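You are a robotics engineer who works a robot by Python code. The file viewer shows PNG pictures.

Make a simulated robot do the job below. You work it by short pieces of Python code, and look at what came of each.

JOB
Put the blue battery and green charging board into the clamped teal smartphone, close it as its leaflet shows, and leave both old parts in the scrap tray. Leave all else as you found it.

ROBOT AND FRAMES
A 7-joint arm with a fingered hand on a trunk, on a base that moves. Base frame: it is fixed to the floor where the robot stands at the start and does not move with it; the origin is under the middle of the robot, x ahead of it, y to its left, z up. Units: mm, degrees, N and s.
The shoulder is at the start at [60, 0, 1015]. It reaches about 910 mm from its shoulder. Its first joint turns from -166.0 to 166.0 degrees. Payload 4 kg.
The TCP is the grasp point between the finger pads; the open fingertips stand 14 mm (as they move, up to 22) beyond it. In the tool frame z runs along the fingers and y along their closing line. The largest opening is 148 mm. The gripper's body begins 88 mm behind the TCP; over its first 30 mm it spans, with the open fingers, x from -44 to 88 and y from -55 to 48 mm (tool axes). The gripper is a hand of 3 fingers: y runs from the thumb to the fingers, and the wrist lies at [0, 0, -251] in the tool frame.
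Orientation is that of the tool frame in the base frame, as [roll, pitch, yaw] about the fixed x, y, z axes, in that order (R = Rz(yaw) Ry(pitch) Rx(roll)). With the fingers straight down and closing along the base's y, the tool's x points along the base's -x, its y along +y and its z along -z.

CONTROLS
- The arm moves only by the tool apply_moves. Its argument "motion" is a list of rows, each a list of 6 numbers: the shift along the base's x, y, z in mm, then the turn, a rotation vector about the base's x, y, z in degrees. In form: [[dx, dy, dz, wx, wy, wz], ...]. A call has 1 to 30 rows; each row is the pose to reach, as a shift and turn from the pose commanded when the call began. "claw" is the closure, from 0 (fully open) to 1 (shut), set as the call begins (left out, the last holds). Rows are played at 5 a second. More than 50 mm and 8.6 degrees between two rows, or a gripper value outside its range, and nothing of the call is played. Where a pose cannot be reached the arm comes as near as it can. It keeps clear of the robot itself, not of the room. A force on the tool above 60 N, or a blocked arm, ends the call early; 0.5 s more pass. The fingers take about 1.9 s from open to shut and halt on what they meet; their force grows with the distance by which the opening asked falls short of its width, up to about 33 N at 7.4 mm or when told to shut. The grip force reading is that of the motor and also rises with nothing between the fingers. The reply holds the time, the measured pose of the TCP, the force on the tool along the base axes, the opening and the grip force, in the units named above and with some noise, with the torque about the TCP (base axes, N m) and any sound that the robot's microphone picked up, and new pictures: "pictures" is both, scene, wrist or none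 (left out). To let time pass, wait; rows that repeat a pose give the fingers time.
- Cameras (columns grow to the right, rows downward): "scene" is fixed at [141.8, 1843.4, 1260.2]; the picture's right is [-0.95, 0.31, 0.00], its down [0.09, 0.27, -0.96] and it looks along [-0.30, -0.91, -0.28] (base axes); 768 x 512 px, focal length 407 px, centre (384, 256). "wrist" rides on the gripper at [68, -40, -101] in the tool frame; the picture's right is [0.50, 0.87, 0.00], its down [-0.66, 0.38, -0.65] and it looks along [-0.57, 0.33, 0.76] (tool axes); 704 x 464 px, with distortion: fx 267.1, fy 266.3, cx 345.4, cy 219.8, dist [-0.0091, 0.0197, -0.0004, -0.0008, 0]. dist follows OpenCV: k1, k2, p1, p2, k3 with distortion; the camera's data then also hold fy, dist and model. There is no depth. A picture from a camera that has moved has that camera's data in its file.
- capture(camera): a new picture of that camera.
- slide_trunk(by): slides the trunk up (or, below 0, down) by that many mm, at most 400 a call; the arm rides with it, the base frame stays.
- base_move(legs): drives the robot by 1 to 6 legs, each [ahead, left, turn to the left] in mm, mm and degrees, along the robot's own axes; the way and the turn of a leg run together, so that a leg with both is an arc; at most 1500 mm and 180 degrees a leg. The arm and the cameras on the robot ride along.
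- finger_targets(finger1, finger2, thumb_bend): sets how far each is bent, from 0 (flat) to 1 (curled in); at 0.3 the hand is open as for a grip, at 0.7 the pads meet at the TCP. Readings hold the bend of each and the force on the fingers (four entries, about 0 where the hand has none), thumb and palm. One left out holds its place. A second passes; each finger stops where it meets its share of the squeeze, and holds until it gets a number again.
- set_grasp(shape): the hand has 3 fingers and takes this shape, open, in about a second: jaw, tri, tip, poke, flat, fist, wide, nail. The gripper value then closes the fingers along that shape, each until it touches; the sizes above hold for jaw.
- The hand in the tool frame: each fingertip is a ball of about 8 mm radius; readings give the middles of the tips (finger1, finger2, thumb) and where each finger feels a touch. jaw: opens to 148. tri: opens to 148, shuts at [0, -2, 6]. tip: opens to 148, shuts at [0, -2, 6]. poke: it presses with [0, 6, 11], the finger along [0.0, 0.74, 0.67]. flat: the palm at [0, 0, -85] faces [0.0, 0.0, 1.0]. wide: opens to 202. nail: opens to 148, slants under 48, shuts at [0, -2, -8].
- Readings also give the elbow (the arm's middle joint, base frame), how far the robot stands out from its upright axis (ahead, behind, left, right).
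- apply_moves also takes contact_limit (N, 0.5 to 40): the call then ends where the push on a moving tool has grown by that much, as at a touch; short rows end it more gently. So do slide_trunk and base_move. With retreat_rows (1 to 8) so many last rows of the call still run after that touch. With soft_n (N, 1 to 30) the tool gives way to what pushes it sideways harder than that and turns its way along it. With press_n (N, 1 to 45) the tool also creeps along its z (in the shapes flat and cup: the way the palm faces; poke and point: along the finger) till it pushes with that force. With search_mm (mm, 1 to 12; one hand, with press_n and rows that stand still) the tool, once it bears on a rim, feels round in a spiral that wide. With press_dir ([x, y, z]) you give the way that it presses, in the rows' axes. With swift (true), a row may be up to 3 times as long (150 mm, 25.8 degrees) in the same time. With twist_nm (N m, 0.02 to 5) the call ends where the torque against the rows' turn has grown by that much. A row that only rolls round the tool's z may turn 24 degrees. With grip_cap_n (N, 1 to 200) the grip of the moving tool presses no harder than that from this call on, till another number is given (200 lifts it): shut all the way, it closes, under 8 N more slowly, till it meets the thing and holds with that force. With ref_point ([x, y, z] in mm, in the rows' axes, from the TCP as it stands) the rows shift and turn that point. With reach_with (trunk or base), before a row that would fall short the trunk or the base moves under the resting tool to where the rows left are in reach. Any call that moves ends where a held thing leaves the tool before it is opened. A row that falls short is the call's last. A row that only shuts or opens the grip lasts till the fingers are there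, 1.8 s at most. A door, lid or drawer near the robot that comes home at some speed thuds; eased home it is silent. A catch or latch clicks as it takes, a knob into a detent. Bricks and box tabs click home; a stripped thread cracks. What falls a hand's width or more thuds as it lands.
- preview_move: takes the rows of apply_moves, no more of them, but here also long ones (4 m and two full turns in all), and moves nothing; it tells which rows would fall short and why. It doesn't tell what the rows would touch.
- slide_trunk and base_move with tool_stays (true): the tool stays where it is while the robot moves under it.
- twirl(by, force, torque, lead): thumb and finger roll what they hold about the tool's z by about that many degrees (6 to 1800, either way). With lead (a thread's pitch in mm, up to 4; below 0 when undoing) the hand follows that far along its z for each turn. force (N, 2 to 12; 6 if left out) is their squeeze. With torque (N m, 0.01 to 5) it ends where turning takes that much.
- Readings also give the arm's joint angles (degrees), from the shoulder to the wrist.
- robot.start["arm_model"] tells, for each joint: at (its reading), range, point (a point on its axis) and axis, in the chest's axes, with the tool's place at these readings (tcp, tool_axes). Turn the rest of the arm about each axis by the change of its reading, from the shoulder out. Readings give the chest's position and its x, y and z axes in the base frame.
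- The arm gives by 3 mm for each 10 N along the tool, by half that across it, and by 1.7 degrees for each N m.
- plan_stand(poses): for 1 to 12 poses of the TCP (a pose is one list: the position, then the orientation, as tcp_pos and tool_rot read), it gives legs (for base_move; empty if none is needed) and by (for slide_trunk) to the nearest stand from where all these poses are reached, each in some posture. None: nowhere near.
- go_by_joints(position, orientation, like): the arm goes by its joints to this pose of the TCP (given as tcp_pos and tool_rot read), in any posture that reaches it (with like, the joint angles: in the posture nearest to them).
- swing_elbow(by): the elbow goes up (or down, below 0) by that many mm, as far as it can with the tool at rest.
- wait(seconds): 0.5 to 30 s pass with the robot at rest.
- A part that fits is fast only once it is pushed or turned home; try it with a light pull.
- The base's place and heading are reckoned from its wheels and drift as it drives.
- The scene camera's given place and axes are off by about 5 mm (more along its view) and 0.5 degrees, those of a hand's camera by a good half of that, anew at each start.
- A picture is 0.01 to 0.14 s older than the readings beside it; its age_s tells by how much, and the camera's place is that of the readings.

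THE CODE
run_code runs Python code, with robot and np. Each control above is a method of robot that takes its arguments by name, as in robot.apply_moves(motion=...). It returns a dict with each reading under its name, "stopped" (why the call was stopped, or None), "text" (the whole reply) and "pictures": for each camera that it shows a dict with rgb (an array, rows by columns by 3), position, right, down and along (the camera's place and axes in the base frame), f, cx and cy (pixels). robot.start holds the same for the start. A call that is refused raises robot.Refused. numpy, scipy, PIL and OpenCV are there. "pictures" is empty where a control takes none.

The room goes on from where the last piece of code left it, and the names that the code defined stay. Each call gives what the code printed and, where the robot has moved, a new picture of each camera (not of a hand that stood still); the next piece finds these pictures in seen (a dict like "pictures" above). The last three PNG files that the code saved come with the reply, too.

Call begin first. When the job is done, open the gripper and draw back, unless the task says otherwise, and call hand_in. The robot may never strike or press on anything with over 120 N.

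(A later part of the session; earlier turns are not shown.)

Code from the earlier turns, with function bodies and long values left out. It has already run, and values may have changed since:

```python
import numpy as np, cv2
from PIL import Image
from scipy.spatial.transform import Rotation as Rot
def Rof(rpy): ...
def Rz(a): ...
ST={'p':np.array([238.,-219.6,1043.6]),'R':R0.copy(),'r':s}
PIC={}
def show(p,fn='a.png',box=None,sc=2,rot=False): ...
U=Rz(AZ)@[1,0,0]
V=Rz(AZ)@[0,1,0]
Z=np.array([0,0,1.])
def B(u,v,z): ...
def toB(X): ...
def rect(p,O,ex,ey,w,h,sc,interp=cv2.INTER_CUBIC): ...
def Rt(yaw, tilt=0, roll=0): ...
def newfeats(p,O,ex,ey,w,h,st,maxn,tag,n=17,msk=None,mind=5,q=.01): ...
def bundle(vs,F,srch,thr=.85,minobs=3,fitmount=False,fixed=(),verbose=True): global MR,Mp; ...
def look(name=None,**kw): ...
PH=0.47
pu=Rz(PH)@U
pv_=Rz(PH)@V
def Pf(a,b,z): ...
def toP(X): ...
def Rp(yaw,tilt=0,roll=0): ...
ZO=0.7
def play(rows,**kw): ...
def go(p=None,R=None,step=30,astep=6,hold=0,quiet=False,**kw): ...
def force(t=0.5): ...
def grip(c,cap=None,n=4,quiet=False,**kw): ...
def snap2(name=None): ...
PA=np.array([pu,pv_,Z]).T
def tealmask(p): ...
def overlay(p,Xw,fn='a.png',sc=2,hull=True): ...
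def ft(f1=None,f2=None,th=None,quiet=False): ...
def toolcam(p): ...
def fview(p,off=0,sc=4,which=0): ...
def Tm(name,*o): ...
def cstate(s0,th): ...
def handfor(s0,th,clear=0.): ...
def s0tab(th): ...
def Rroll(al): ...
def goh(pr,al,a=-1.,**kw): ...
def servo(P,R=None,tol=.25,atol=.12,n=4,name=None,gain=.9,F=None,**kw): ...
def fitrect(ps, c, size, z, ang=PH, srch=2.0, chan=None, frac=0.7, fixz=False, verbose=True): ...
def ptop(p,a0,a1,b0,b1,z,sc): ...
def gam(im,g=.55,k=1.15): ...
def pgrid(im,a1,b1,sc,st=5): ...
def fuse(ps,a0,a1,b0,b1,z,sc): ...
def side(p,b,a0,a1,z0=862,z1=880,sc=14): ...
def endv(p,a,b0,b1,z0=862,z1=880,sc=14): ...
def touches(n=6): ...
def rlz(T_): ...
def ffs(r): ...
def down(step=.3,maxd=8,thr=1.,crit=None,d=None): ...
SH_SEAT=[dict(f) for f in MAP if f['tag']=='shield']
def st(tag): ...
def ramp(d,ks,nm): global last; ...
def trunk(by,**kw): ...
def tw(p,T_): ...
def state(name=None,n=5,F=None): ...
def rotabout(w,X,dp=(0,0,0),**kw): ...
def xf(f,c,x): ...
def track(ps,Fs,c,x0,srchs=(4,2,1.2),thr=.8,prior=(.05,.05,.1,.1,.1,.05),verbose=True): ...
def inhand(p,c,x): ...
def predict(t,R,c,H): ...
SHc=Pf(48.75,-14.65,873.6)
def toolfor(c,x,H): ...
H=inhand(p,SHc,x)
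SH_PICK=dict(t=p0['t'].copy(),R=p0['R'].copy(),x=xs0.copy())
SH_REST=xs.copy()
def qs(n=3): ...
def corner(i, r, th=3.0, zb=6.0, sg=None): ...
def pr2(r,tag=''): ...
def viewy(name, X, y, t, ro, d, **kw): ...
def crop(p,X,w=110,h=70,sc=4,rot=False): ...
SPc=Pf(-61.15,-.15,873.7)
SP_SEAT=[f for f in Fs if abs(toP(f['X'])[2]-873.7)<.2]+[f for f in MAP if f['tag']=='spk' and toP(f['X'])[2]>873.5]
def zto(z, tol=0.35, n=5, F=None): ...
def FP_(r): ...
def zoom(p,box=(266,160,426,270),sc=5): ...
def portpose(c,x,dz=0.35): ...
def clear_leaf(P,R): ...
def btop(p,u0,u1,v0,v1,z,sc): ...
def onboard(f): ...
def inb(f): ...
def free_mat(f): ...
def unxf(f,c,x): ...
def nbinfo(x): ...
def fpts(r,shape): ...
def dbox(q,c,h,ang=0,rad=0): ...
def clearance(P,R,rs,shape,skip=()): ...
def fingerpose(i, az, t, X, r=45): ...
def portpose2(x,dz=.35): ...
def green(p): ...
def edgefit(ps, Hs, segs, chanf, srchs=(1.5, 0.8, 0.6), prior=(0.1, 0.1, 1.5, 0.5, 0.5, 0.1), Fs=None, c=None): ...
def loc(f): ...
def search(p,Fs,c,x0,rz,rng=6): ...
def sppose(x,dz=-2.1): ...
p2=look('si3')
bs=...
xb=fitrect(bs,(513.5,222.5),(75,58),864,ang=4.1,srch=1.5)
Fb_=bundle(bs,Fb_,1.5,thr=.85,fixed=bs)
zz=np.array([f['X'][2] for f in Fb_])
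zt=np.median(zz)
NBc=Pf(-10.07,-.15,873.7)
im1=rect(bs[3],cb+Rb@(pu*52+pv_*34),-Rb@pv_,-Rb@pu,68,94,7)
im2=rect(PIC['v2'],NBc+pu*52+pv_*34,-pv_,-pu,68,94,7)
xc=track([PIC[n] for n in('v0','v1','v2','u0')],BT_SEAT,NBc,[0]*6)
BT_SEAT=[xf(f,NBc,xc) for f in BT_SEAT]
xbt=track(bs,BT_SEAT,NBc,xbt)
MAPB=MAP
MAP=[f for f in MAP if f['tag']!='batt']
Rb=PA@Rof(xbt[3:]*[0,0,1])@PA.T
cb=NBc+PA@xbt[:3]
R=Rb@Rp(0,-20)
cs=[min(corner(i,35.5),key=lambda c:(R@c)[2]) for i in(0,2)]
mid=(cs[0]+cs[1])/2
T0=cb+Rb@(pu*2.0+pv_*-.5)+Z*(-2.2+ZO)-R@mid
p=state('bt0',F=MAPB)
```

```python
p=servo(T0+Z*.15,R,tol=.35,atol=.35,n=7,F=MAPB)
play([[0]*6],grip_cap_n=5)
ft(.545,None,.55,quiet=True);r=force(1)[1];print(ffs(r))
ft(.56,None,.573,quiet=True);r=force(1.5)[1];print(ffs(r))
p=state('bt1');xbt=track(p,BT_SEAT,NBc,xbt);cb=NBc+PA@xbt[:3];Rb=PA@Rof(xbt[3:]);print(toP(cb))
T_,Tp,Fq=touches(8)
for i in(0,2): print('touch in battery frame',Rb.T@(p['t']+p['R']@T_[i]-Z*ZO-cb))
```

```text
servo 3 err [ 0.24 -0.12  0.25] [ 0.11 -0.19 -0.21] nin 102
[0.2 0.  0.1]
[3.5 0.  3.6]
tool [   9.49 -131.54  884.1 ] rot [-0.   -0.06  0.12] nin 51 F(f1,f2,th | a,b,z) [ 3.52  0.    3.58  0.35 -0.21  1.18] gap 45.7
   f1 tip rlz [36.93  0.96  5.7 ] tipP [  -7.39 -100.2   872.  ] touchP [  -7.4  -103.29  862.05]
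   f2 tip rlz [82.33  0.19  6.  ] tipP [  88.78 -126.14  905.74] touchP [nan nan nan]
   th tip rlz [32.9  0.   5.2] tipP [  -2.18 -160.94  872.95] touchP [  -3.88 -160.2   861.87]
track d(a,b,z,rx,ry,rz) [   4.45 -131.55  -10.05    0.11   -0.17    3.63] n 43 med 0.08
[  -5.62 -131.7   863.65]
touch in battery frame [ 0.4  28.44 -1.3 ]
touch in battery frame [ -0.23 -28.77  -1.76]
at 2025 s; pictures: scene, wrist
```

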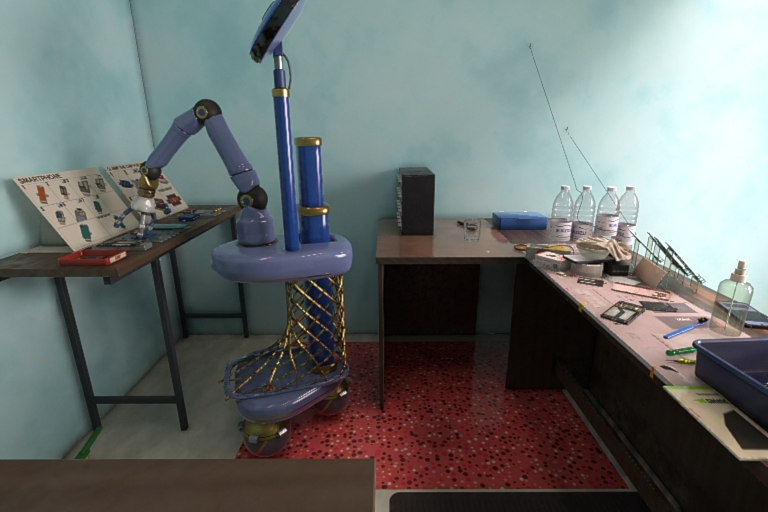

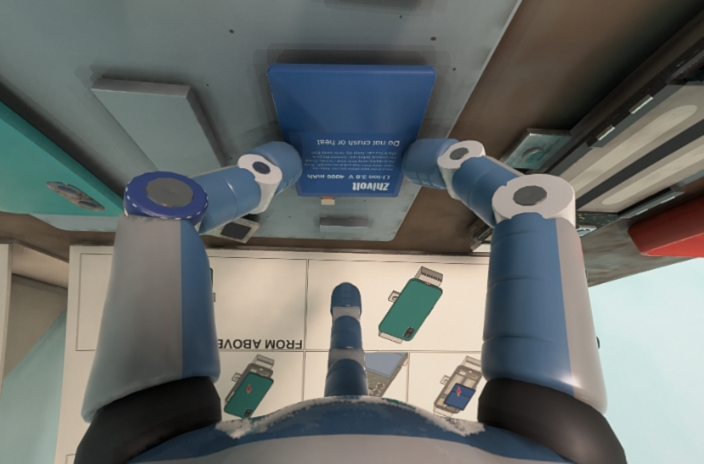

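```python
for k in range(4):
    r=go(ST['p']+Z*1.3,step=.5,hold=2,quiet=True);p=look('bt2',verbose=False);xbt=track(p,BT_SEAT,NBc,xbt+[0,0,.8,0,0,0],verbose=False);print(k,ffs(r),FP_(r),toP(p['t']),xbt,inhand(p,NBc,xbt)[0])
    if r['stopped'] or ffs(r)[[0,2]].min()<.6: break
for k in range(2):
    r=force(3)[1];p=look('bt3',verbose=False);xbt=track(p,BT_SEAT,NBc,xbt,verbose=False);print(ffs(r),FP_(r),xbt,inhand(p,NBc,xbt)[0])
```

```text
0 [3.3 0.  3.2] [ 0.28 -0.27 -0.4 ] [  11.15 -131.04  885.5 ] [   5.57 -130.91   -8.79   -0.34    0.72    4.7 ] [19.32 -9.88 14.08]
1 [3.2 0.1 3.2] [-0.45 -0.37 -0.36] [  10.14 -130.99  886.19] [   4.58 -130.86   -8.12   -0.39    0.71    4.67] [19.31 -9.87 14.1 ]
2 [3.3 0.  3.2] [ 0.13  0.09 -0.48] [  10.43 -131.01  887.72] [   4.87 -130.86   -6.6    -0.36    0.73    4.69] [19.31 -9.87 14.11]
3 [3.2 0.  3.2] [ 0.    0.31 -0.51] [  10.53 -130.91  889.12] [   4.96 -130.78   -5.2    -0.41    0.74    4.67] [19.31 -9.87 14.12]
[3.3 0.1 3.3] [ 0.06 -0.04 -0.52] [   4.96 -130.8    -5.22   -0.41    0.77    4.68] [19.32 -9.88 14.09]
[3.2 0.  3.2] [ 0.08 -0.04 -0.5 ] [   4.98 -130.78   -5.23   -0.43    0.77    4.67] [19.31 -9.87 14.11]
at 2038 s; pictures: scene, wrist
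```

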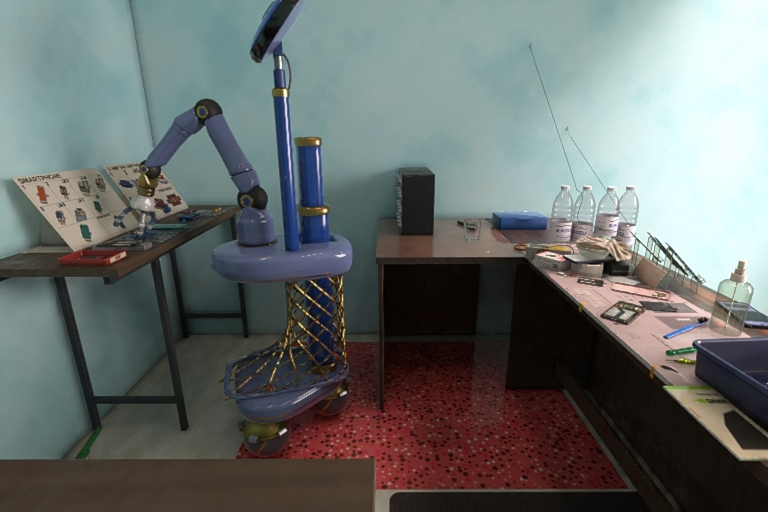

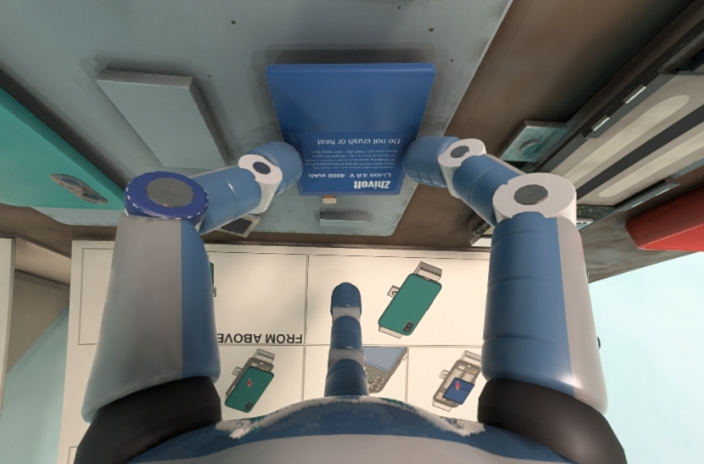

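```python
HB=inhand(p,NBc,xbt)
go(ST['p']+Z*14,step=1.5,quiet=True)
t,R=toolfor(NBc,[0,0,9,0,0,0],HB)
r=go(t,R,step=3.5,astep=.4,hold=2,quiet=True);print(ffs(r),FP_(r))
MAP=[f for f in MAP if f['tag']!='bay']
p=look('bt4');xbt=track(p,BT_SEAT,NBc,predict(p['t'],p['R'],NBc,HB));HB=inhand(p,NBc,xbt);print(HB[0])
if ffs(r)[[0,2]].min()>1:
    t,R=toolfor(NBc,[0,0,5,0,0,0],HB)
    p=servo(t,R,tol=.3,atol=.25,n=8,name='bt5');xbt=track(p,BT_SEAT,NBc,predict(p['t'],p['R'],NBc,HB));print(ffs(ST['r']))
```

```text
[3.1 0.1 3.1] [ 0.42  0.17 -0.13]
loc n 59 56 med 0.16 dx [-0.76 -0.43 -0.28 -0.07  0.01  0.01] tool [524.22 352.63 903.69] -cmd [ 0.47 -0.2   0.17] [-0.24  0.14  0.07]
track d(a,b,z,rx,ry,rz) [ 0.47 -0.28  8.98 -0.3  -0.2   0.13] n 45 med 0.07
[19.35 -9.85 14.34]
servo 8 err [0.24 0.44 0.44] [-0.14  0.29 -0.12] nin 58
track d(a,b,z,rx,ry,rz) [-0.16 -0.42  4.47  0.17 -0.46  0.14] n 45 med 0.08
[3.1 0.  3.1]
at 2059 s; pictures: scene, wrist
```

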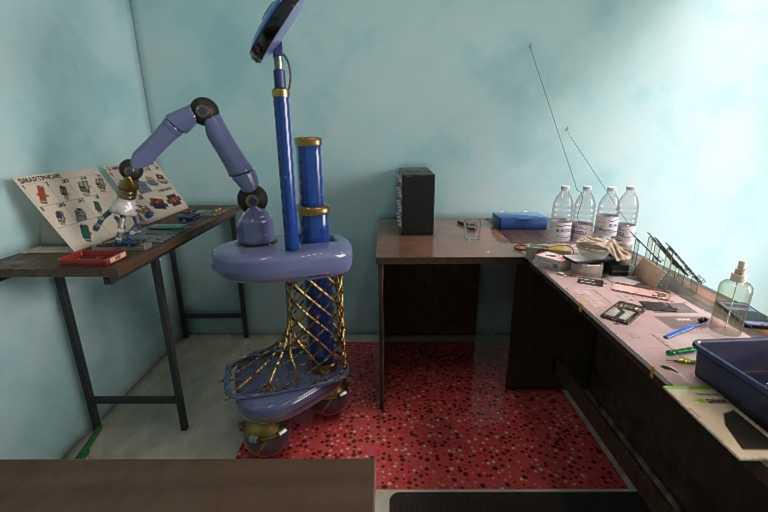

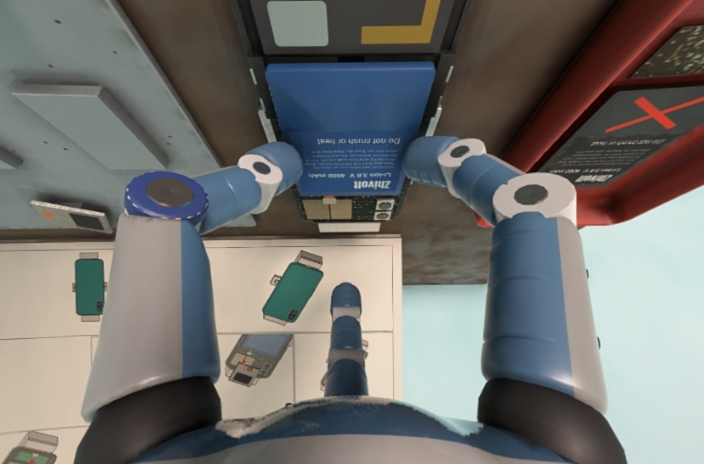

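```python
def insert(Fs,c,H,x0,tgt=(0,0),tol=.45,fmax=5,flat=2.5,n=24,zfree=4,dz=.5,name='ins',**kw):
    x=np.array(x0,float);heard=None
    for k in range(n):
        lat=-(x[:2]-np.array(tgt));lat=np.where(np.abs(lat)>tol,lat*.7,0)
        d=dz if (np.abs(lat).max()==0 or x[2]>zfree) else 0
        r=go(ST['p']-Z*d+PA@np.r_[lat,0],hold=3,quiet=True);heard=r.get('heard')
        p=look(name,verbose=False);heard=heard or ST['r'].get('heard');f=(FP_(r)+FP_(ST['r']))/2
        x=track(p,Fs,c,predict(p['t'],p['R'],c,H),verbose=False,**kw)
        print(k,f,ffs(ST['r']),x)
        if heard or r['stopped'] or f[2]>fmax or np.abs(f[:2]).max()>flat: break
    return x,heard
xbt,hd=insert(BT_SEAT,NBc,HB,xbt,fmax=2.5,zfree=4.2,name='bt6')
```

```text
0 [ 0.06 -0.14 -0.58] [3.  0.  3.1] [-0.12  0.65  4.15  0.19 -0.48  0.14]
1 [-0.18 -0.01 -0.23] [3.1 0.  3. ] [-0.16  0.63  4.19  0.19 -0.45  0.14]
2 [ 0.15 -0.03 -0.56] [3.2 0.1 3.1] [-0.09  0.65  4.14  0.18 -0.49  0.14]
3 [ 0.17  0.15 -0.76] [3.1 0.1 3.1] [-0.05 -0.27  3.73  0.17 -0.48  0.14]
4 [-0.03 -0.05 -0.71] [3.1 0.1 3.2] [-0.08 -0.27  3.75  0.17 -0.46  0.14]
5 [-0.09 -0.03 -0.58] [3. 0. 3.] [-0.01 -0.21  3.36  0.18 -0.45  0.14]
6 [ 0.21 -0.02 -0.65] [3.  0.  3.1] [ 0.07 -0.16  2.99  0.2  -0.48  0.14]
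7 [ 0.12  0.07 -0.57] [3.2 0.  3.1] [ 0.2  -0.11  2.55  0.17 -0.49  0.13]
8 [-0.12  0.01 -0.67] [3.1 0.  3.1] [ 0.23 -0.05  2.23  0.2  -0.49  0.15]
9 [-0.16  0.19 -0.53] [3.2 0.  3.2] [ 0.39 -0.49  1.02  0.06  0.13  0.14]
10 [-0.07  0.39 -0.19] [3.2 0.  3.3] [ 0.42 -0.42  1.65  0.08  0.14  0.15]
11 [-0.05  0.01 -0.65] [3.3 0.1 3.2] [ 0.42 -0.41  1.66  0.07  0.13  0.14]
12 [-0.02  0.02 -0.32] [3.2 0.  3.2] [ 0.53 -0.33  1.3   0.04  0.13  0.14]
13 [ 0.04  0.09 -0.54] [3.2 0.  3.1] [ 0.04 -0.26  0.64  0.06  0.14  0.15]
14 [ 0.24 -0.05 -0.53] [3.2 0.  3.2] [ 0.04 -0.26  0.66  0.07  0.15  0.15]
15 [-0.05  0.09 -0.51] [3.2 0.1 3.2] [ 0.24 -0.12 -0.12  0.07  0.13  0.15]
16 [ 0.67 -0.26  0.42] [3.2 0.1 3.4] [-0.33 -0.06 -0.34  0.09 -0.09  0.02]
HEARD snap
17 [ 1.06 -0.    2.7 ] [3.9 0.  4.6] [ 0.01  0.01  0.02 -0.03  0.02 -0.04]
at 2085 s; pictures: scene, wrist
```

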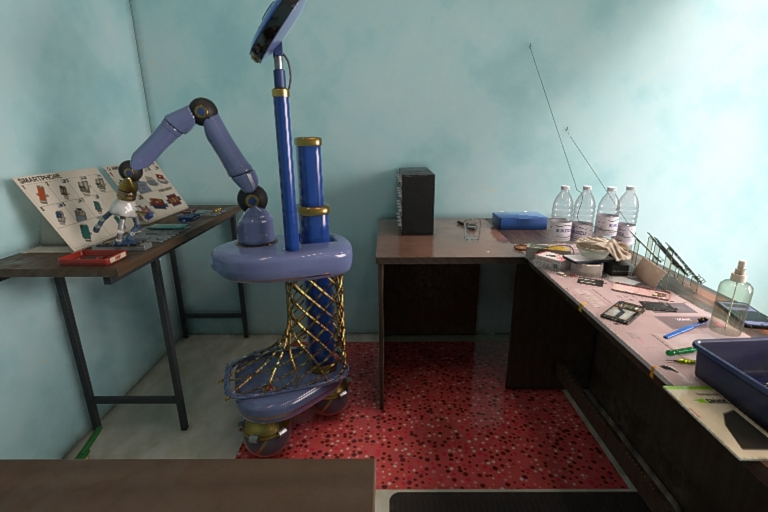

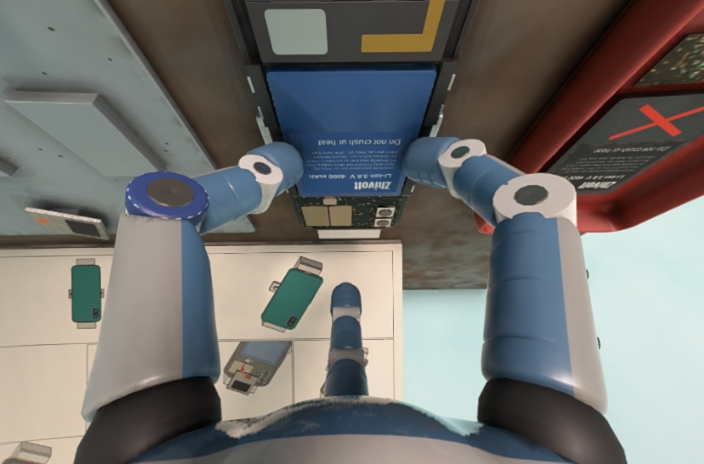

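```python
for k in range(7):
    r=go(ST['p']+Z*.5,hold=3,quiet=True);print(k,FP_(r),ffs(r))
    if FP_(r)[2]<-.9 or r['stopped'] or 'heard' in r: break
p=look(verbose=False);track(p,BT_SEAT,NBc,[0]*6)
ft(.51,None,.515,quiet=True);r=force(1)[1];print(ffs(r))
go(ST['p']+Z*12,step=3,quiet=True);go(Pf(0,0,925),Rp(0),quiet=True)
robot.set_grasp(shape='jaw');grip(0,cap=20,n=8,quiet=True);ST['yaw']=0
MAP+=[dict(f,tag='newbatt') for f in BT_SEAT]
zs=[viewy('z%d'%i,X,y,0,0,d,ang=15,zmin=900) for i,(X,y,d) in enumerate([(Pf(0,0,873),0,125),(Pf(20,0,873),-90,115)])]
track(zs,BT_SEAT,NBc,[0]*6);track(zs,SP_SEAT,SPc,[0]*6)
im=fuse(zs,-85,85,-45,45,873.5,6)
Image.fromarray(pgrid(gam(im.astype(np.uint8)),85,45,6,10)).save('a.png')
```

```text
0 [ 0.82 -0.12  0.77] [3.7 0.  4. ]
1 [ 0.57  0.16 -1.86] [3.1 0.1 3. ]
track d(a,b,z,rx,ry,rz) [ 0.21  0.01 -0.16  0.1   0.    0.02] n 46 med 0.07
[0.  0.1 0. ]
loc n 140 134 med 0.14 dx [ 0.29 -0.46  0.4   0.01 -0.    0.03] tool [531.88 355.41 910.33] -cmd [0.92 0.95 0.43] [0.12 0.   0.15]
loc n 141 132 med 0.15 dx [-0.05 -0.13  0.25  0.07 -0.03 -0.03] tool [540.42 342.13 911.93] -cmd [ 1.81 -0.71  0.39] [ 0.21  0.1  -0.2 ]
track d(a,b,z,rx,ry,rz) [ 0.    0.    0.04 -0.05  0.15  0.  ] n 98 med 0.07
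track d(a,b,z,rx,ry,rz) [ 0.02  0.01  0.   -0.12  0.37 -0.02] n 20 med 0.08
at 2101 s; pictures: scene, wrist, a.png
```

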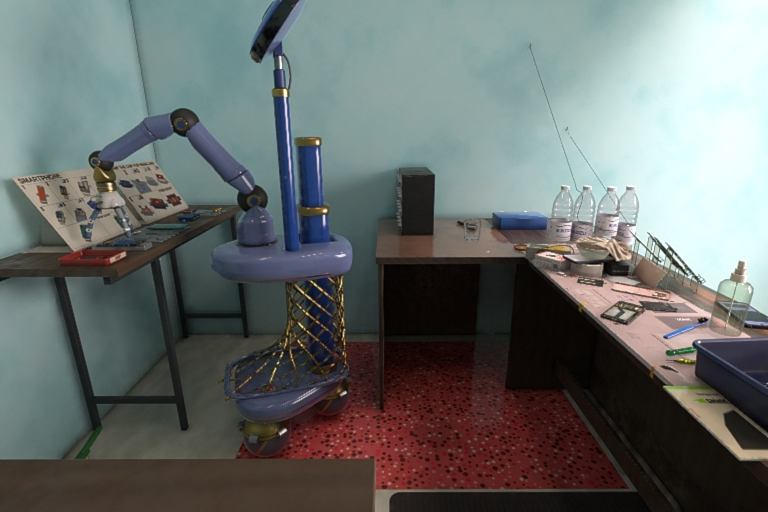

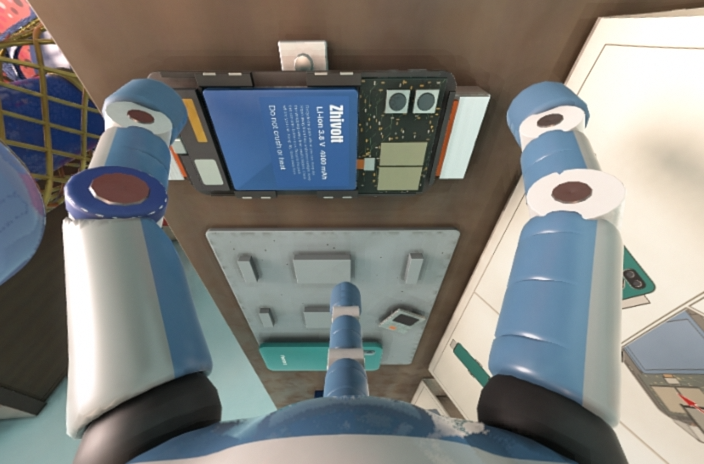

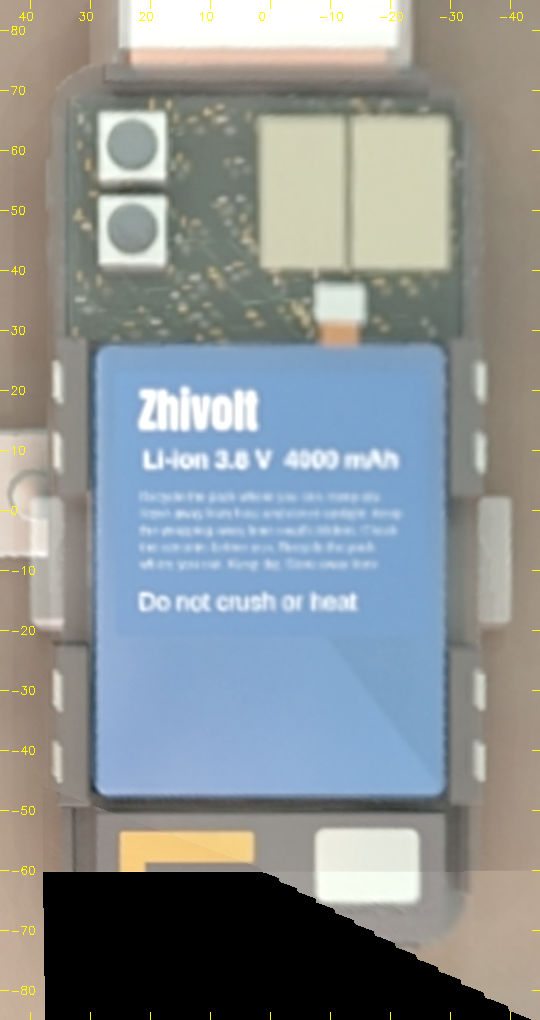

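```python
go(ST['p']+Z*20,quiet=True);go(Pf(-20,-100,935),Rp(0),quiet=True);ST['yaw']=0
r=go(B(500,230,985),Rt(0,-45),hold=2,quiet=True)
p=snap2('lf');show(p,'a.png',box=(150,0,560,300),sc=3,rot=True)
go(B(530,180,925),Rp(0),quiet=True)
robot.set_grasp(shape='nail');grip(.7,cap=20,n=8,quiet=True)
print(H[0])
t,R=toolfor(SHc,SH_REST*[1,1,1,0,0,1],H);print(toP(t),toP(SH_PICK['t']),Rot.from_matrix(R@SH_PICK['R'].T).as_rotvec(degrees=True)@PA,clearance(t,R,[30]*3,'nail',skip=('shield','spk','batt')))
go(t+Z*35,R,quiet=True);go(t+Z*12,R,hold=2,quiet=True)
p=look('sj0');xs=track(p,SH_SEAT,SHc,SH_REST,prior=(.05,.05,1,1,1,.05))
```

```text
[ 6.8  -3.85 -0.61]
[  86.   -206.76  861.01] [  86.25 -206.81  860.38] [ 0.15 -0.16  0.27] [(np.float64(6.4), 'mid'), (np.float64(17.8), 'sq'), (np.float64(7.9), 'sq')]
loc n 32 26 med 0.17 dx [ 0.05 -0.47  0.39  0.04 -0.03 -0.05] tool [607.2  147.69 873.19] -cmd [ 1.   -0.6   0.18] [ 0.17 -0.21 -0.21]
track d(a,b,z,rx,ry,rz) [  33.23 -198.94  -11.89    0.05   -0.34   60.25] n 13 med 0.08
at 2118 s; pictures: scene, wrist, a.png
```

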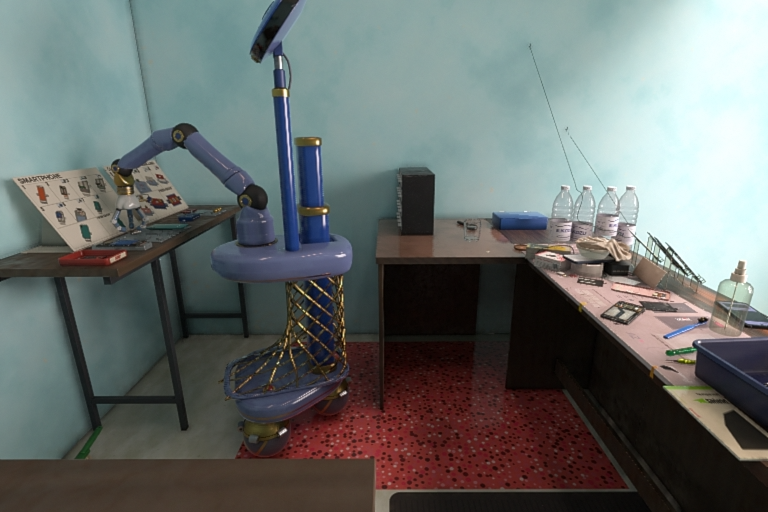

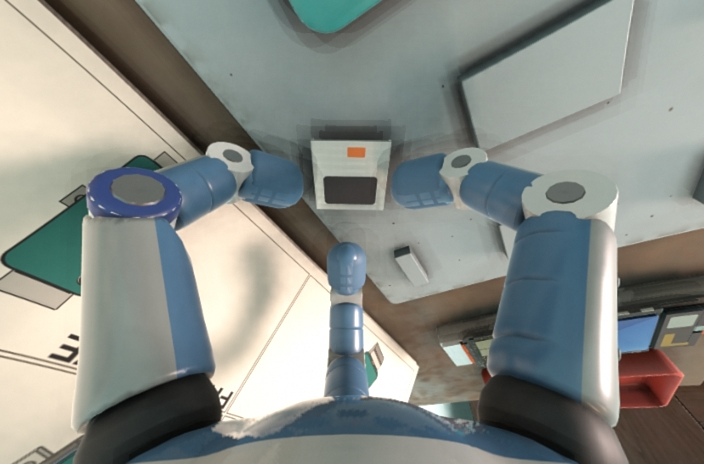

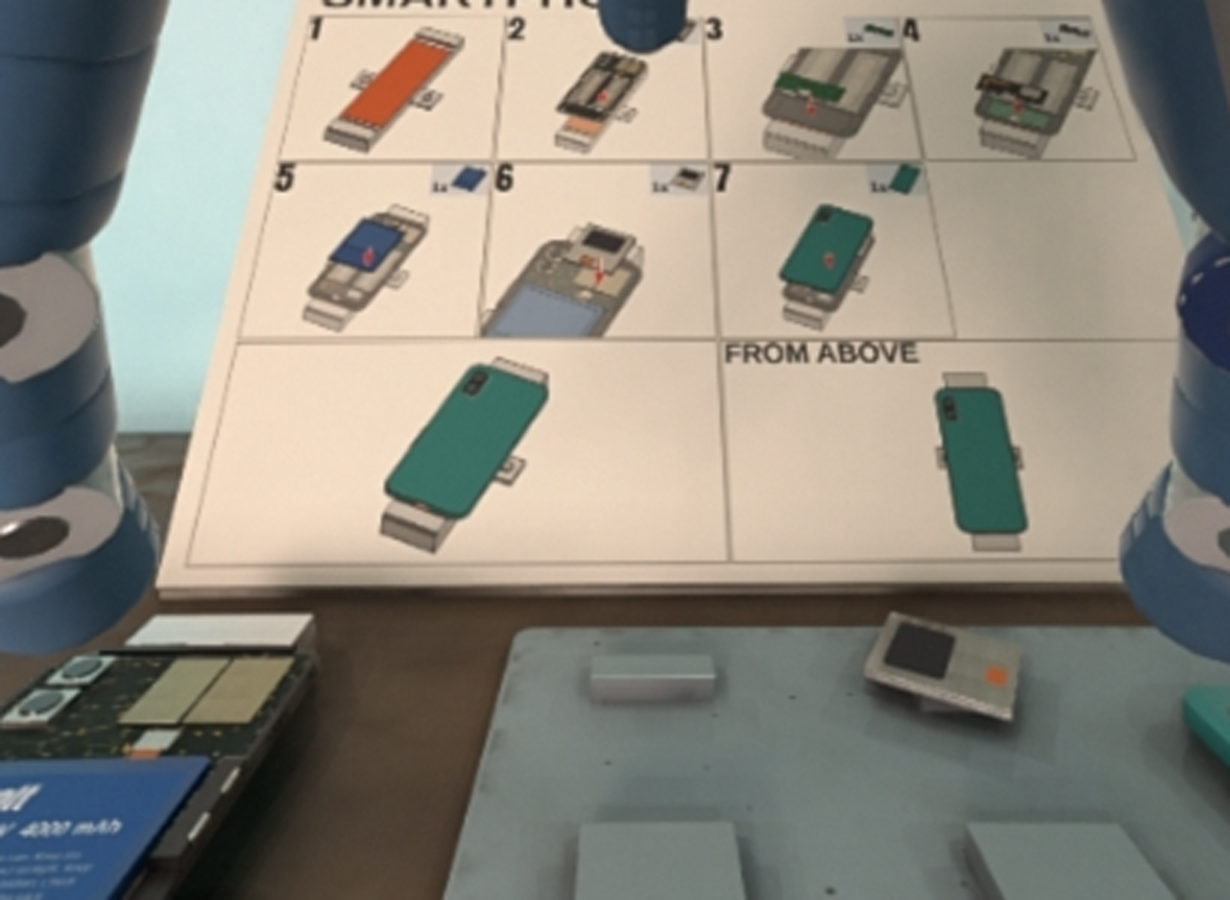

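```python
MAP=[f for f in MAP if f['tag']!='shrest'];Floc=MAP+[xf(f,SHc,xs) for f in SH_SEAT]
t,R=toolfor(SHc,xs*[1,1,1,0,0,1],H);t=t-Z*.5
servo(t+Z*4,R,tol=.4,atol=.3,n=4,F=Floc)
p=zto(t[2],tol=.3,n=5,F=Floc)
r=grip(1,cap=4,n=18)
p=state('sj1',F=Floc);xs=track(p,SH_SEAT,SHc,xs)
```

```text
servo 4 err [ 0.18 -0.46  0.23] [ 0.09 -0.06 -0.05] nin 25
zto 1 [  85.99 -206.36  860.54] [0.  0.1 0. ]
 F [1.74, 0.6, 0.85] T [0.01, 0.02, 0.02] gap 28.0 gf 3.7 ff [4.3, 2.4, 0.0, 0.0, 5.1, 0.1] tips [[23.3, 15.1, -8.2], [-11.3, 6.4, -8.5], [0.1, -26.9, -7.3]] {'touch': [[22.3, 8.4, -1.1], [-4.7, 7.1, -0.7], [4.7, -22.7, -0.1]]}
tool [  86.4  -205.81  860.8 ] rot [-0.24  0.09 -0.01] nin 7 F(f1,f2,th | a,b,z) [4.2  2.38 5.18 2.07 1.61 0.94] gap 28.0
   f1 tip rlz [27.73  1.43 -8.2 ] tipP [  58.43 -204.46  867.45] touchP [  62.67 -209.01  860.56]
   f2 tip rlz [12.99  0.11 -8.5 ] tipP [  92.68 -194.57  868.77] touchP [  86.21 -197.62  861.04]
   th tip rlz [26.9  0.1 -7.3] tipP [  99.61 -229.09  867.87] touchP [  93.3  -227.48  860.25]
track d(a,b,z,rx,ry,rz) [  30.97 -201.6   -11.41    0.02    0.27   58.24] n 13 med 0.12
at 2133 s; pictures: scene, wrist
```

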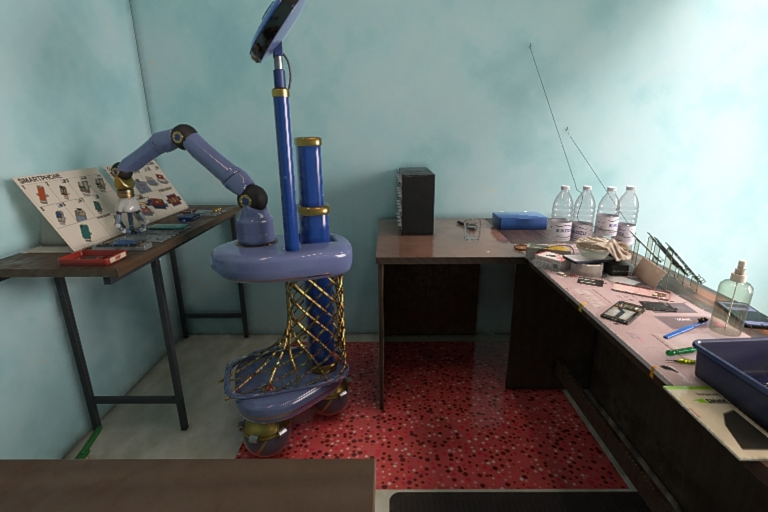

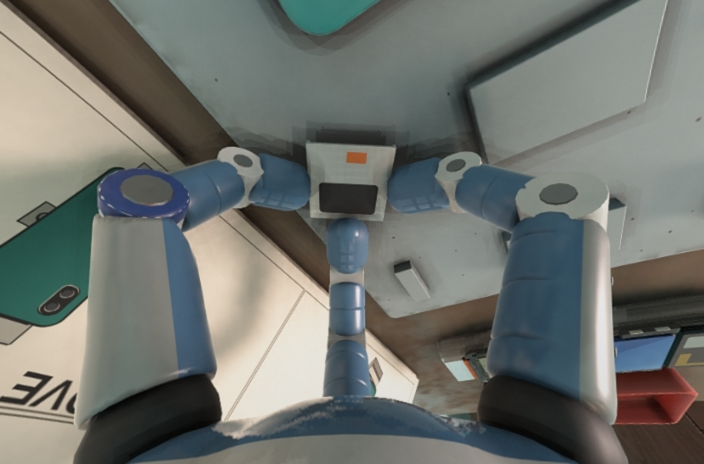

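```python
r=go(ST['p']+PA@np.array([.6,.6,0]),hold=2,quiet=True);print(FP_(r))
for k in range(4):
    r=go(ST['p']+Z*1.3,step=.6,hold=3,quiet=True);p=look('sj2',verbose=False);xs=track(p,SH_SEAT,SHc,xs+[0,0,.9,0,0,0],verbose=False);print(k,FP_(r),ffs(r),xs,inhand(p,SHc,xs)[0])
    if r['stopped'] or ffs(r)[[0,2]].min()<.5: break
p=state('sj3');xs=track(p,SH_SEAT,SHc,xs);HH=inhand(p,SHc,xs);print(HH[0])
```

```text
[0.6  0.53 0.72]
0 [0.34 0.6  0.13] [3.7 1.2 4.1] [  31.2  -201.71  -10.18   -0.33    0.76   59.72] [11.47 -5.74 -1.57]
1 [-0.31  0.38  0.07] [3.3 1.4 3.6] [  31.61 -201.53   -8.78   -0.11    0.73   59.27] [11.29 -5.48 -1.46]
2 [0.23 0.32 0.01] [3.4 1.4 3.6] [  30.58 -201.48   -7.26   -0.03    0.8    59.28] [11.34 -5.51 -1.55]
3 [-0.32 -0.17 -0.18] [3.4 1.4 3.6] [  30.5  -201.56   -6.51    0.08    0.8    59.24] [11.34 -5.5  -1.53]
tool [  86.32 -205.75  865.75] rot [-0.2   0.14 -0.02] nin 8 F(f1,f2,th | a,b,z) [ 3.38  1.44  3.64  0.07 -0.03 -0.23] gap 28.6
   f1 tip rlz [27.96  1.64 -9.  ] tipP [  58.1  -204.19  873.21] touchP [  62.62 -208.84  865.01]
   f2 tip rlz [11.77  0.21 -7.8 ] tipP [  92.13 -195.63  873.01] touchP [  85.16 -197.4   866.26]
   th tip rlz [26.9  0.1 -7.3] tipP [  99.54 -229.04  872.79] touchP [  93.25 -227.29  865.26]
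track d(a,b,z,rx,ry,rz) [  30.5  -201.55   -6.5     0.06    0.81   59.24] n 13 med 0.11
[11.34 -5.5  -1.53]
at 2144 s; pictures: scene, wrist
```

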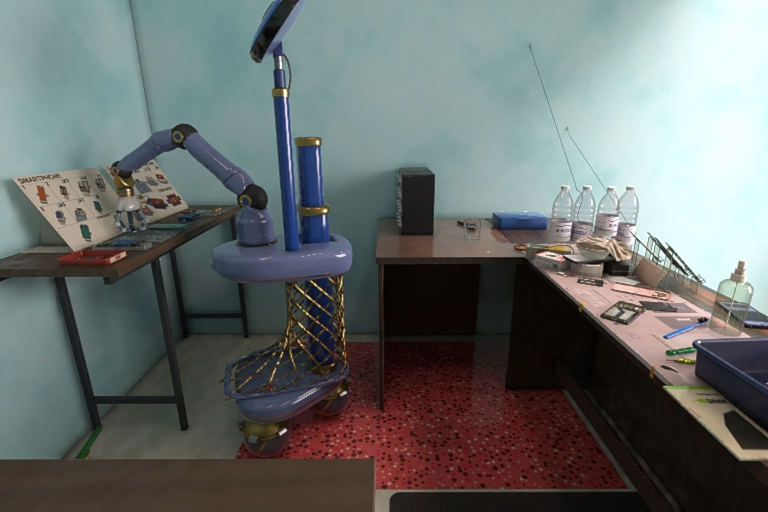

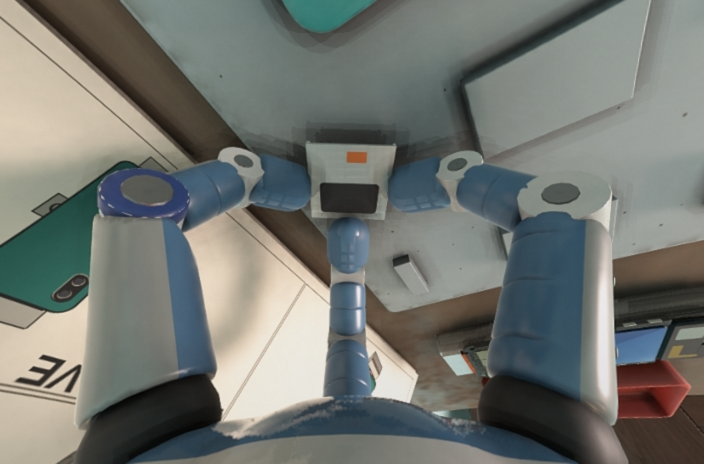

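```python
go(ST['p']+Z*16,step=2.5,quiet=True)
t,R=toolfor(SHc,[0,0,9,0,0,0],HH);print(toP(t))
r=go(t,R,step=5,astep=1.5,hold=2,quiet=True);print(ffs(r),FP_(r))
p=look('sj4');xs=track(p,SH_SEAT,SHc,predict(p['t'],p['R'],SHc,HH));HH=inhand(p,SHc,xs);print(HH[0])
if ffs(r)[[0,2]].min()>1:
    t,R=toolfor(SHc,[0,0,4,0,0,0],HH)
    p=servo(t,R,tol=.3,atol=.3,n=7,name='sj5');xs=track(p,SH_SEAT,SHc,predict(p['t'],p['R'],SHc,HH));print(ffs(ST['r']))
```

```text
[ 61.37 -15.39 881.44]
[3.4 1.2 3.6] [ 0.08 -0.42  0.08]
loc n 71 68 med 0.14 dx [-0.77  0.38  0.08 -0.01 -0.    0.01] tool [580.54 339.41 880.66] -cmd [ 0.55 -0.06 -0.78] [ 0.08 -0.19 -0.21]
track d(a,b,z,rx,ry,rz) [ 0.28  0.04  8.48 -0.05 -0.25 -0.27] n 12 med 0.12
[11.59 -5.58 -1.84]
servo 3 err [-0.32  0.18 -0.21] [ 0.1  -0.08 -0.06] nin 61
track d(a,b,z,rx,ry,rz) [ 0.47 -0.19  3.99 -0.43  0.07 -0.11] n 14 med 0.13
[3.4 1.1 3.6]
at 2159 s; pictures: scene, wrist
```

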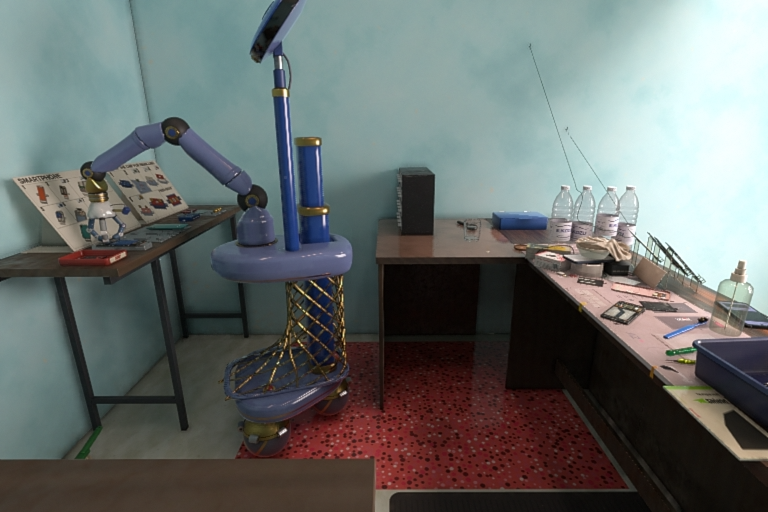

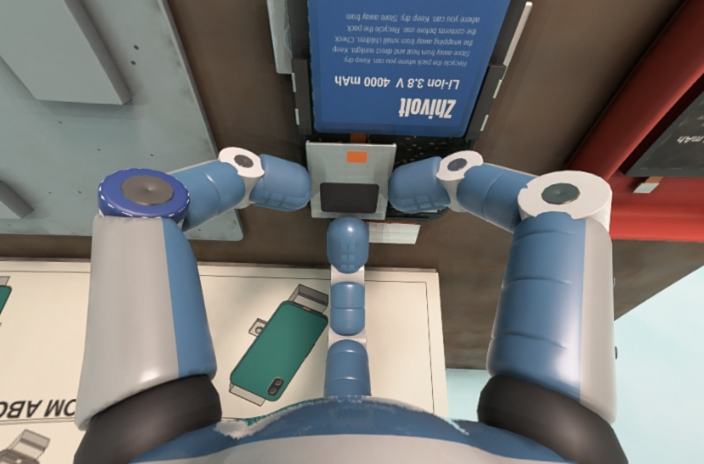

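```python
xs,hd=insert(SH_SEAT,SHc,HH,xs,fmax=4,zfree=3,flat=2,name='sj6',prior=(.05,.05,.5,.3,.3,.05))
p=state()
```

```text
0 [-0.04  0.03 -0.29] [3.5 1.2 3.6] [-0.4  -0.13  2.63 -0.06 -0.21 -0.13]
1 [ 0.03 -0.03 -0.24] [3.5 1.2 3.6] [-0.41 -0.13  2.65 -0.06 -0.21 -0.14]
2 [ 0.33  0.15 -0.1 ] [3.4 1.2 3.6] [-0.25  0.49  2.04 -0.13 -0.08 -0.11]
3 [-0.26 -0.02 -0.23] [3.5 1.2 3.5] [-0.09 -0.45  1.7  -0.17 -0.18 -0.13]
4 [ 0.09 -0.01 -0.11] [3.4 1.2 3.6] [-0.11 -0.45  1.72 -0.18 -0.14 -0.12]
5 [ 0.1  -0.1  -0.04] [3.4 1.2 3.6] [-0.11  0.65  1.55 -0.1  -0.08 -0.06]
6 [ 0.   -0.12 -0.07] [3.3 1.2 3.6] [ 0.04 -0.27  1.21 -0.18 -0.15 -0.1 ]
7 [-0.03  0.11  0.02] [3.4 1.1 3.6] [ 0.05 -0.26  1.2  -0.23 -0.15 -0.11]
8 [-0.06 -0.07 -0.28] [3.4 1.1 3.5] [ 0.05 -0.26  1.19 -0.25 -0.15 -0.11]
9 [-0.1  0.1  0.2] [3.5 1.3 3.6] [ 0.18 -0.23 -0.08 -0.04 -0.24 -0.07]
10 [-0.2  -0.18 -0.06] [3.5 1.2 3.6] [ 0.17 -0.24 -0.07 -0.02 -0.28 -0.05]
11 [-0.08 -0.4   0.4 ] [4.1 1.2 3.8] [ 0.21 -0.19 -0.17  0.1  -0.21 -0.07]
12 [-0.22  0.06  2.45] [6.1 1.8 5.1] [ 0.17 -0.18 -0.21  0.21 -0.11 -0.03]
13 [-0.06 -0.07  2.58] [6.2 1.9 5.1] [ 0.18 -0.18 -0.23  0.16 -0.13 -0.05]
HEARD snap
14 [-0.23  0.28  5.19] [6.8 2.5 5.4] [ 0.03 -0.01 -0.13  0.13 -0.2   0.01]
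tool [ 61.55 -15.41 871.94] rot [-0.19  0.05 -0.05] nin 63 F(f1,f2,th | a,b,z) [ 6.92  2.58  5.36 -0.4  -0.    5.  ] gap 28.7
   f1 tip rlz [27.96  1.64 -9.  ] tipP [ 48.32   9.62 879.26] touchP [ 46.73   2.95 871.28]
   f2 tip rlz [11.77  0.21 -7.8 ] tipP [ 73.12 -15.2  879.33] touchP [ 68.09 -12.05 873.67]
   th tip rlz [26.5  1.  -8.5] tipP [ 47.63 -37.88 879.98] touchP [ 46.33 -32.11 872.11]
at 2183 s; pictures: scene, wrist
```

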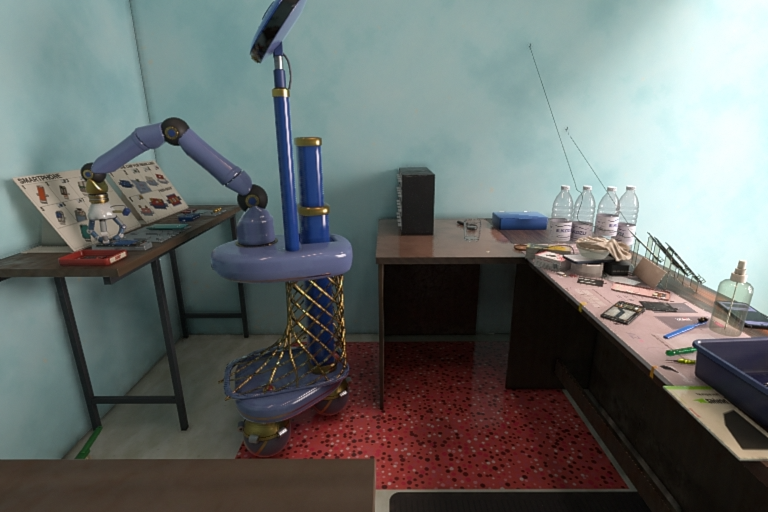

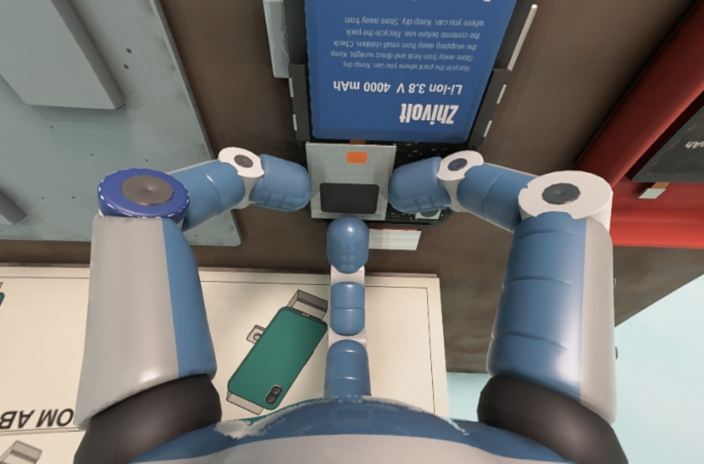

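```python
for k in range(8):
    r=go(ST['p']+Z*.5,hold=3,quiet=True);print(k,FP_(r),ffs(r))
    if FP_(r)[2]<-.5 or r['stopped'] or 'heard' in r: break
p=look(verbose=False);track(p,SH_SEAT,SHc,[0]*6)
r=grip(.7,n=12)
go(ST['p']+Z*12,step=3,quiet=True);go(Pf(0,0,925),Rp(0),quiet=True)
robot.set_grasp(shape='jaw');grip(0,cap=20,n=8,quiet=True);ST['yaw']=0
zs=[viewy('z%d'%i,X,y,0,0,d,ang=15,zmin=900) for i,(X,y,d) in enumerate([(Pf(35,0,873),0,125),(Pf(-35,0,873),0,120),(Pf(0,0,873),-90,125),(Pf(-20,0,873),-180,125)])]
track(zs,BT_SEAT,NBc,[0]*6);track(zs,SP_SEAT,SPc,[0]*6);track(zs,SH_SEAT,SHc,[0]*6)
xq=fitrect(zs[1:],toB(Pf(-71.3,-.05,872.8))[:2],(7.4,8.5),872.8,srch=.9,frac=.6);print('port',toP(B(xq[0],xq[1],xq[5])))
im=fuse(zs,-85,85,-45,45,873.5,6);im0=fuse([PIC[n] for n in('u0','u1','u3','u4','u7','u8')],-85,85,-45,45,873.5,6)
Image.fromarray(np.hstack([pgrid(gam(i.astype(np.uint8)),85,45,6,10) for i in(im0,im)])).save('a.png')
```

```text
0 [-0.52 -0.07  2.94] [6.  2.3 5.3]
1 [-0.22  0.03  2.93] [6.1 2.3 5.4]
2 [-0.48 -0.2   0.71] [3.8 1.5 3.8]
3 [-0.34  0.08  0.42] [3.8 1.5 3.8]
4 [-0.5  -0.47 -1.22] [3.  0.9 3.5]
track d(a,b,z,rx,ry,rz) [ 0.08 -0.01 -0.16  0.41 -0.36  0.12] n 14 med 0.08
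 F [1.27, -2.45, 3.85] T [0.16, 0.04, 0.01] gap 48.9 gf 0.1 ff [10.7, 0.1, 0.0, 0.0, 0.0, 0.0] tips [[29.0, 17.1, -6.5], [-26.2, 15.8, -7.6], [-0.1, -30.4, -7.6]] {'touch': [[27.7, 14.4, 1.8], None, None]}
loc n 113 110 med 0.11 dx [ 0.29 -1.09 -0.13 -0.01  0.    0.03] tool [567.23 355.96 909.42] -cmd [ 1.26  1.21 -0.48] [-0.24 -0.13 -0.24]
loc n 146 140 med 0.12 dx [-0.12 -0.17 -0.3   0.01  0.04  0.05] tool [497.12 355.24 910.38] -cmd [ 1.55  1.06 -0.34] [-0.21 -0.12 -0.24]
loc n 137 134 med 0.14 dx [-0.2  -0.75 -0.1  -0.   -0.03 -0.01] tool [519.9  341.8  909.44] -cmd [ 1.29 -0.08 -0.46] [-0.14  0.21 -0.28]
loc n 101 95 med 0.12 dx [-0.42  0.07 -0.06  0.03 -0.03 -0.03] tool [487.5  354.31 910.45] -cmd [1.47 0.23 0.55] [ 0.19 -0.12 -0.27]
track d(a,b,z,rx,ry,rz) [ 0.01  0.01 -0.02  0.02 -0.07  0.01] n 196 med 0.06
track d(a,b,z,rx,ry,rz) [-0.01  0.01  0.02 -0.13 -0.04 -0.12] n 54 med 0.05
track d(a,b,z,rx,ry,rz) [ 0.03  0.01 -0.09  0.06  0.13  0.15] n 49 med 0.09
rect [446.98 353.52   6.87   8.28   0.89 872.7 ] n 12 med 0.02
port [-71.53  -0.24 872.7 ]
at 2211 s; pictures: scene, wrist, a.png
```

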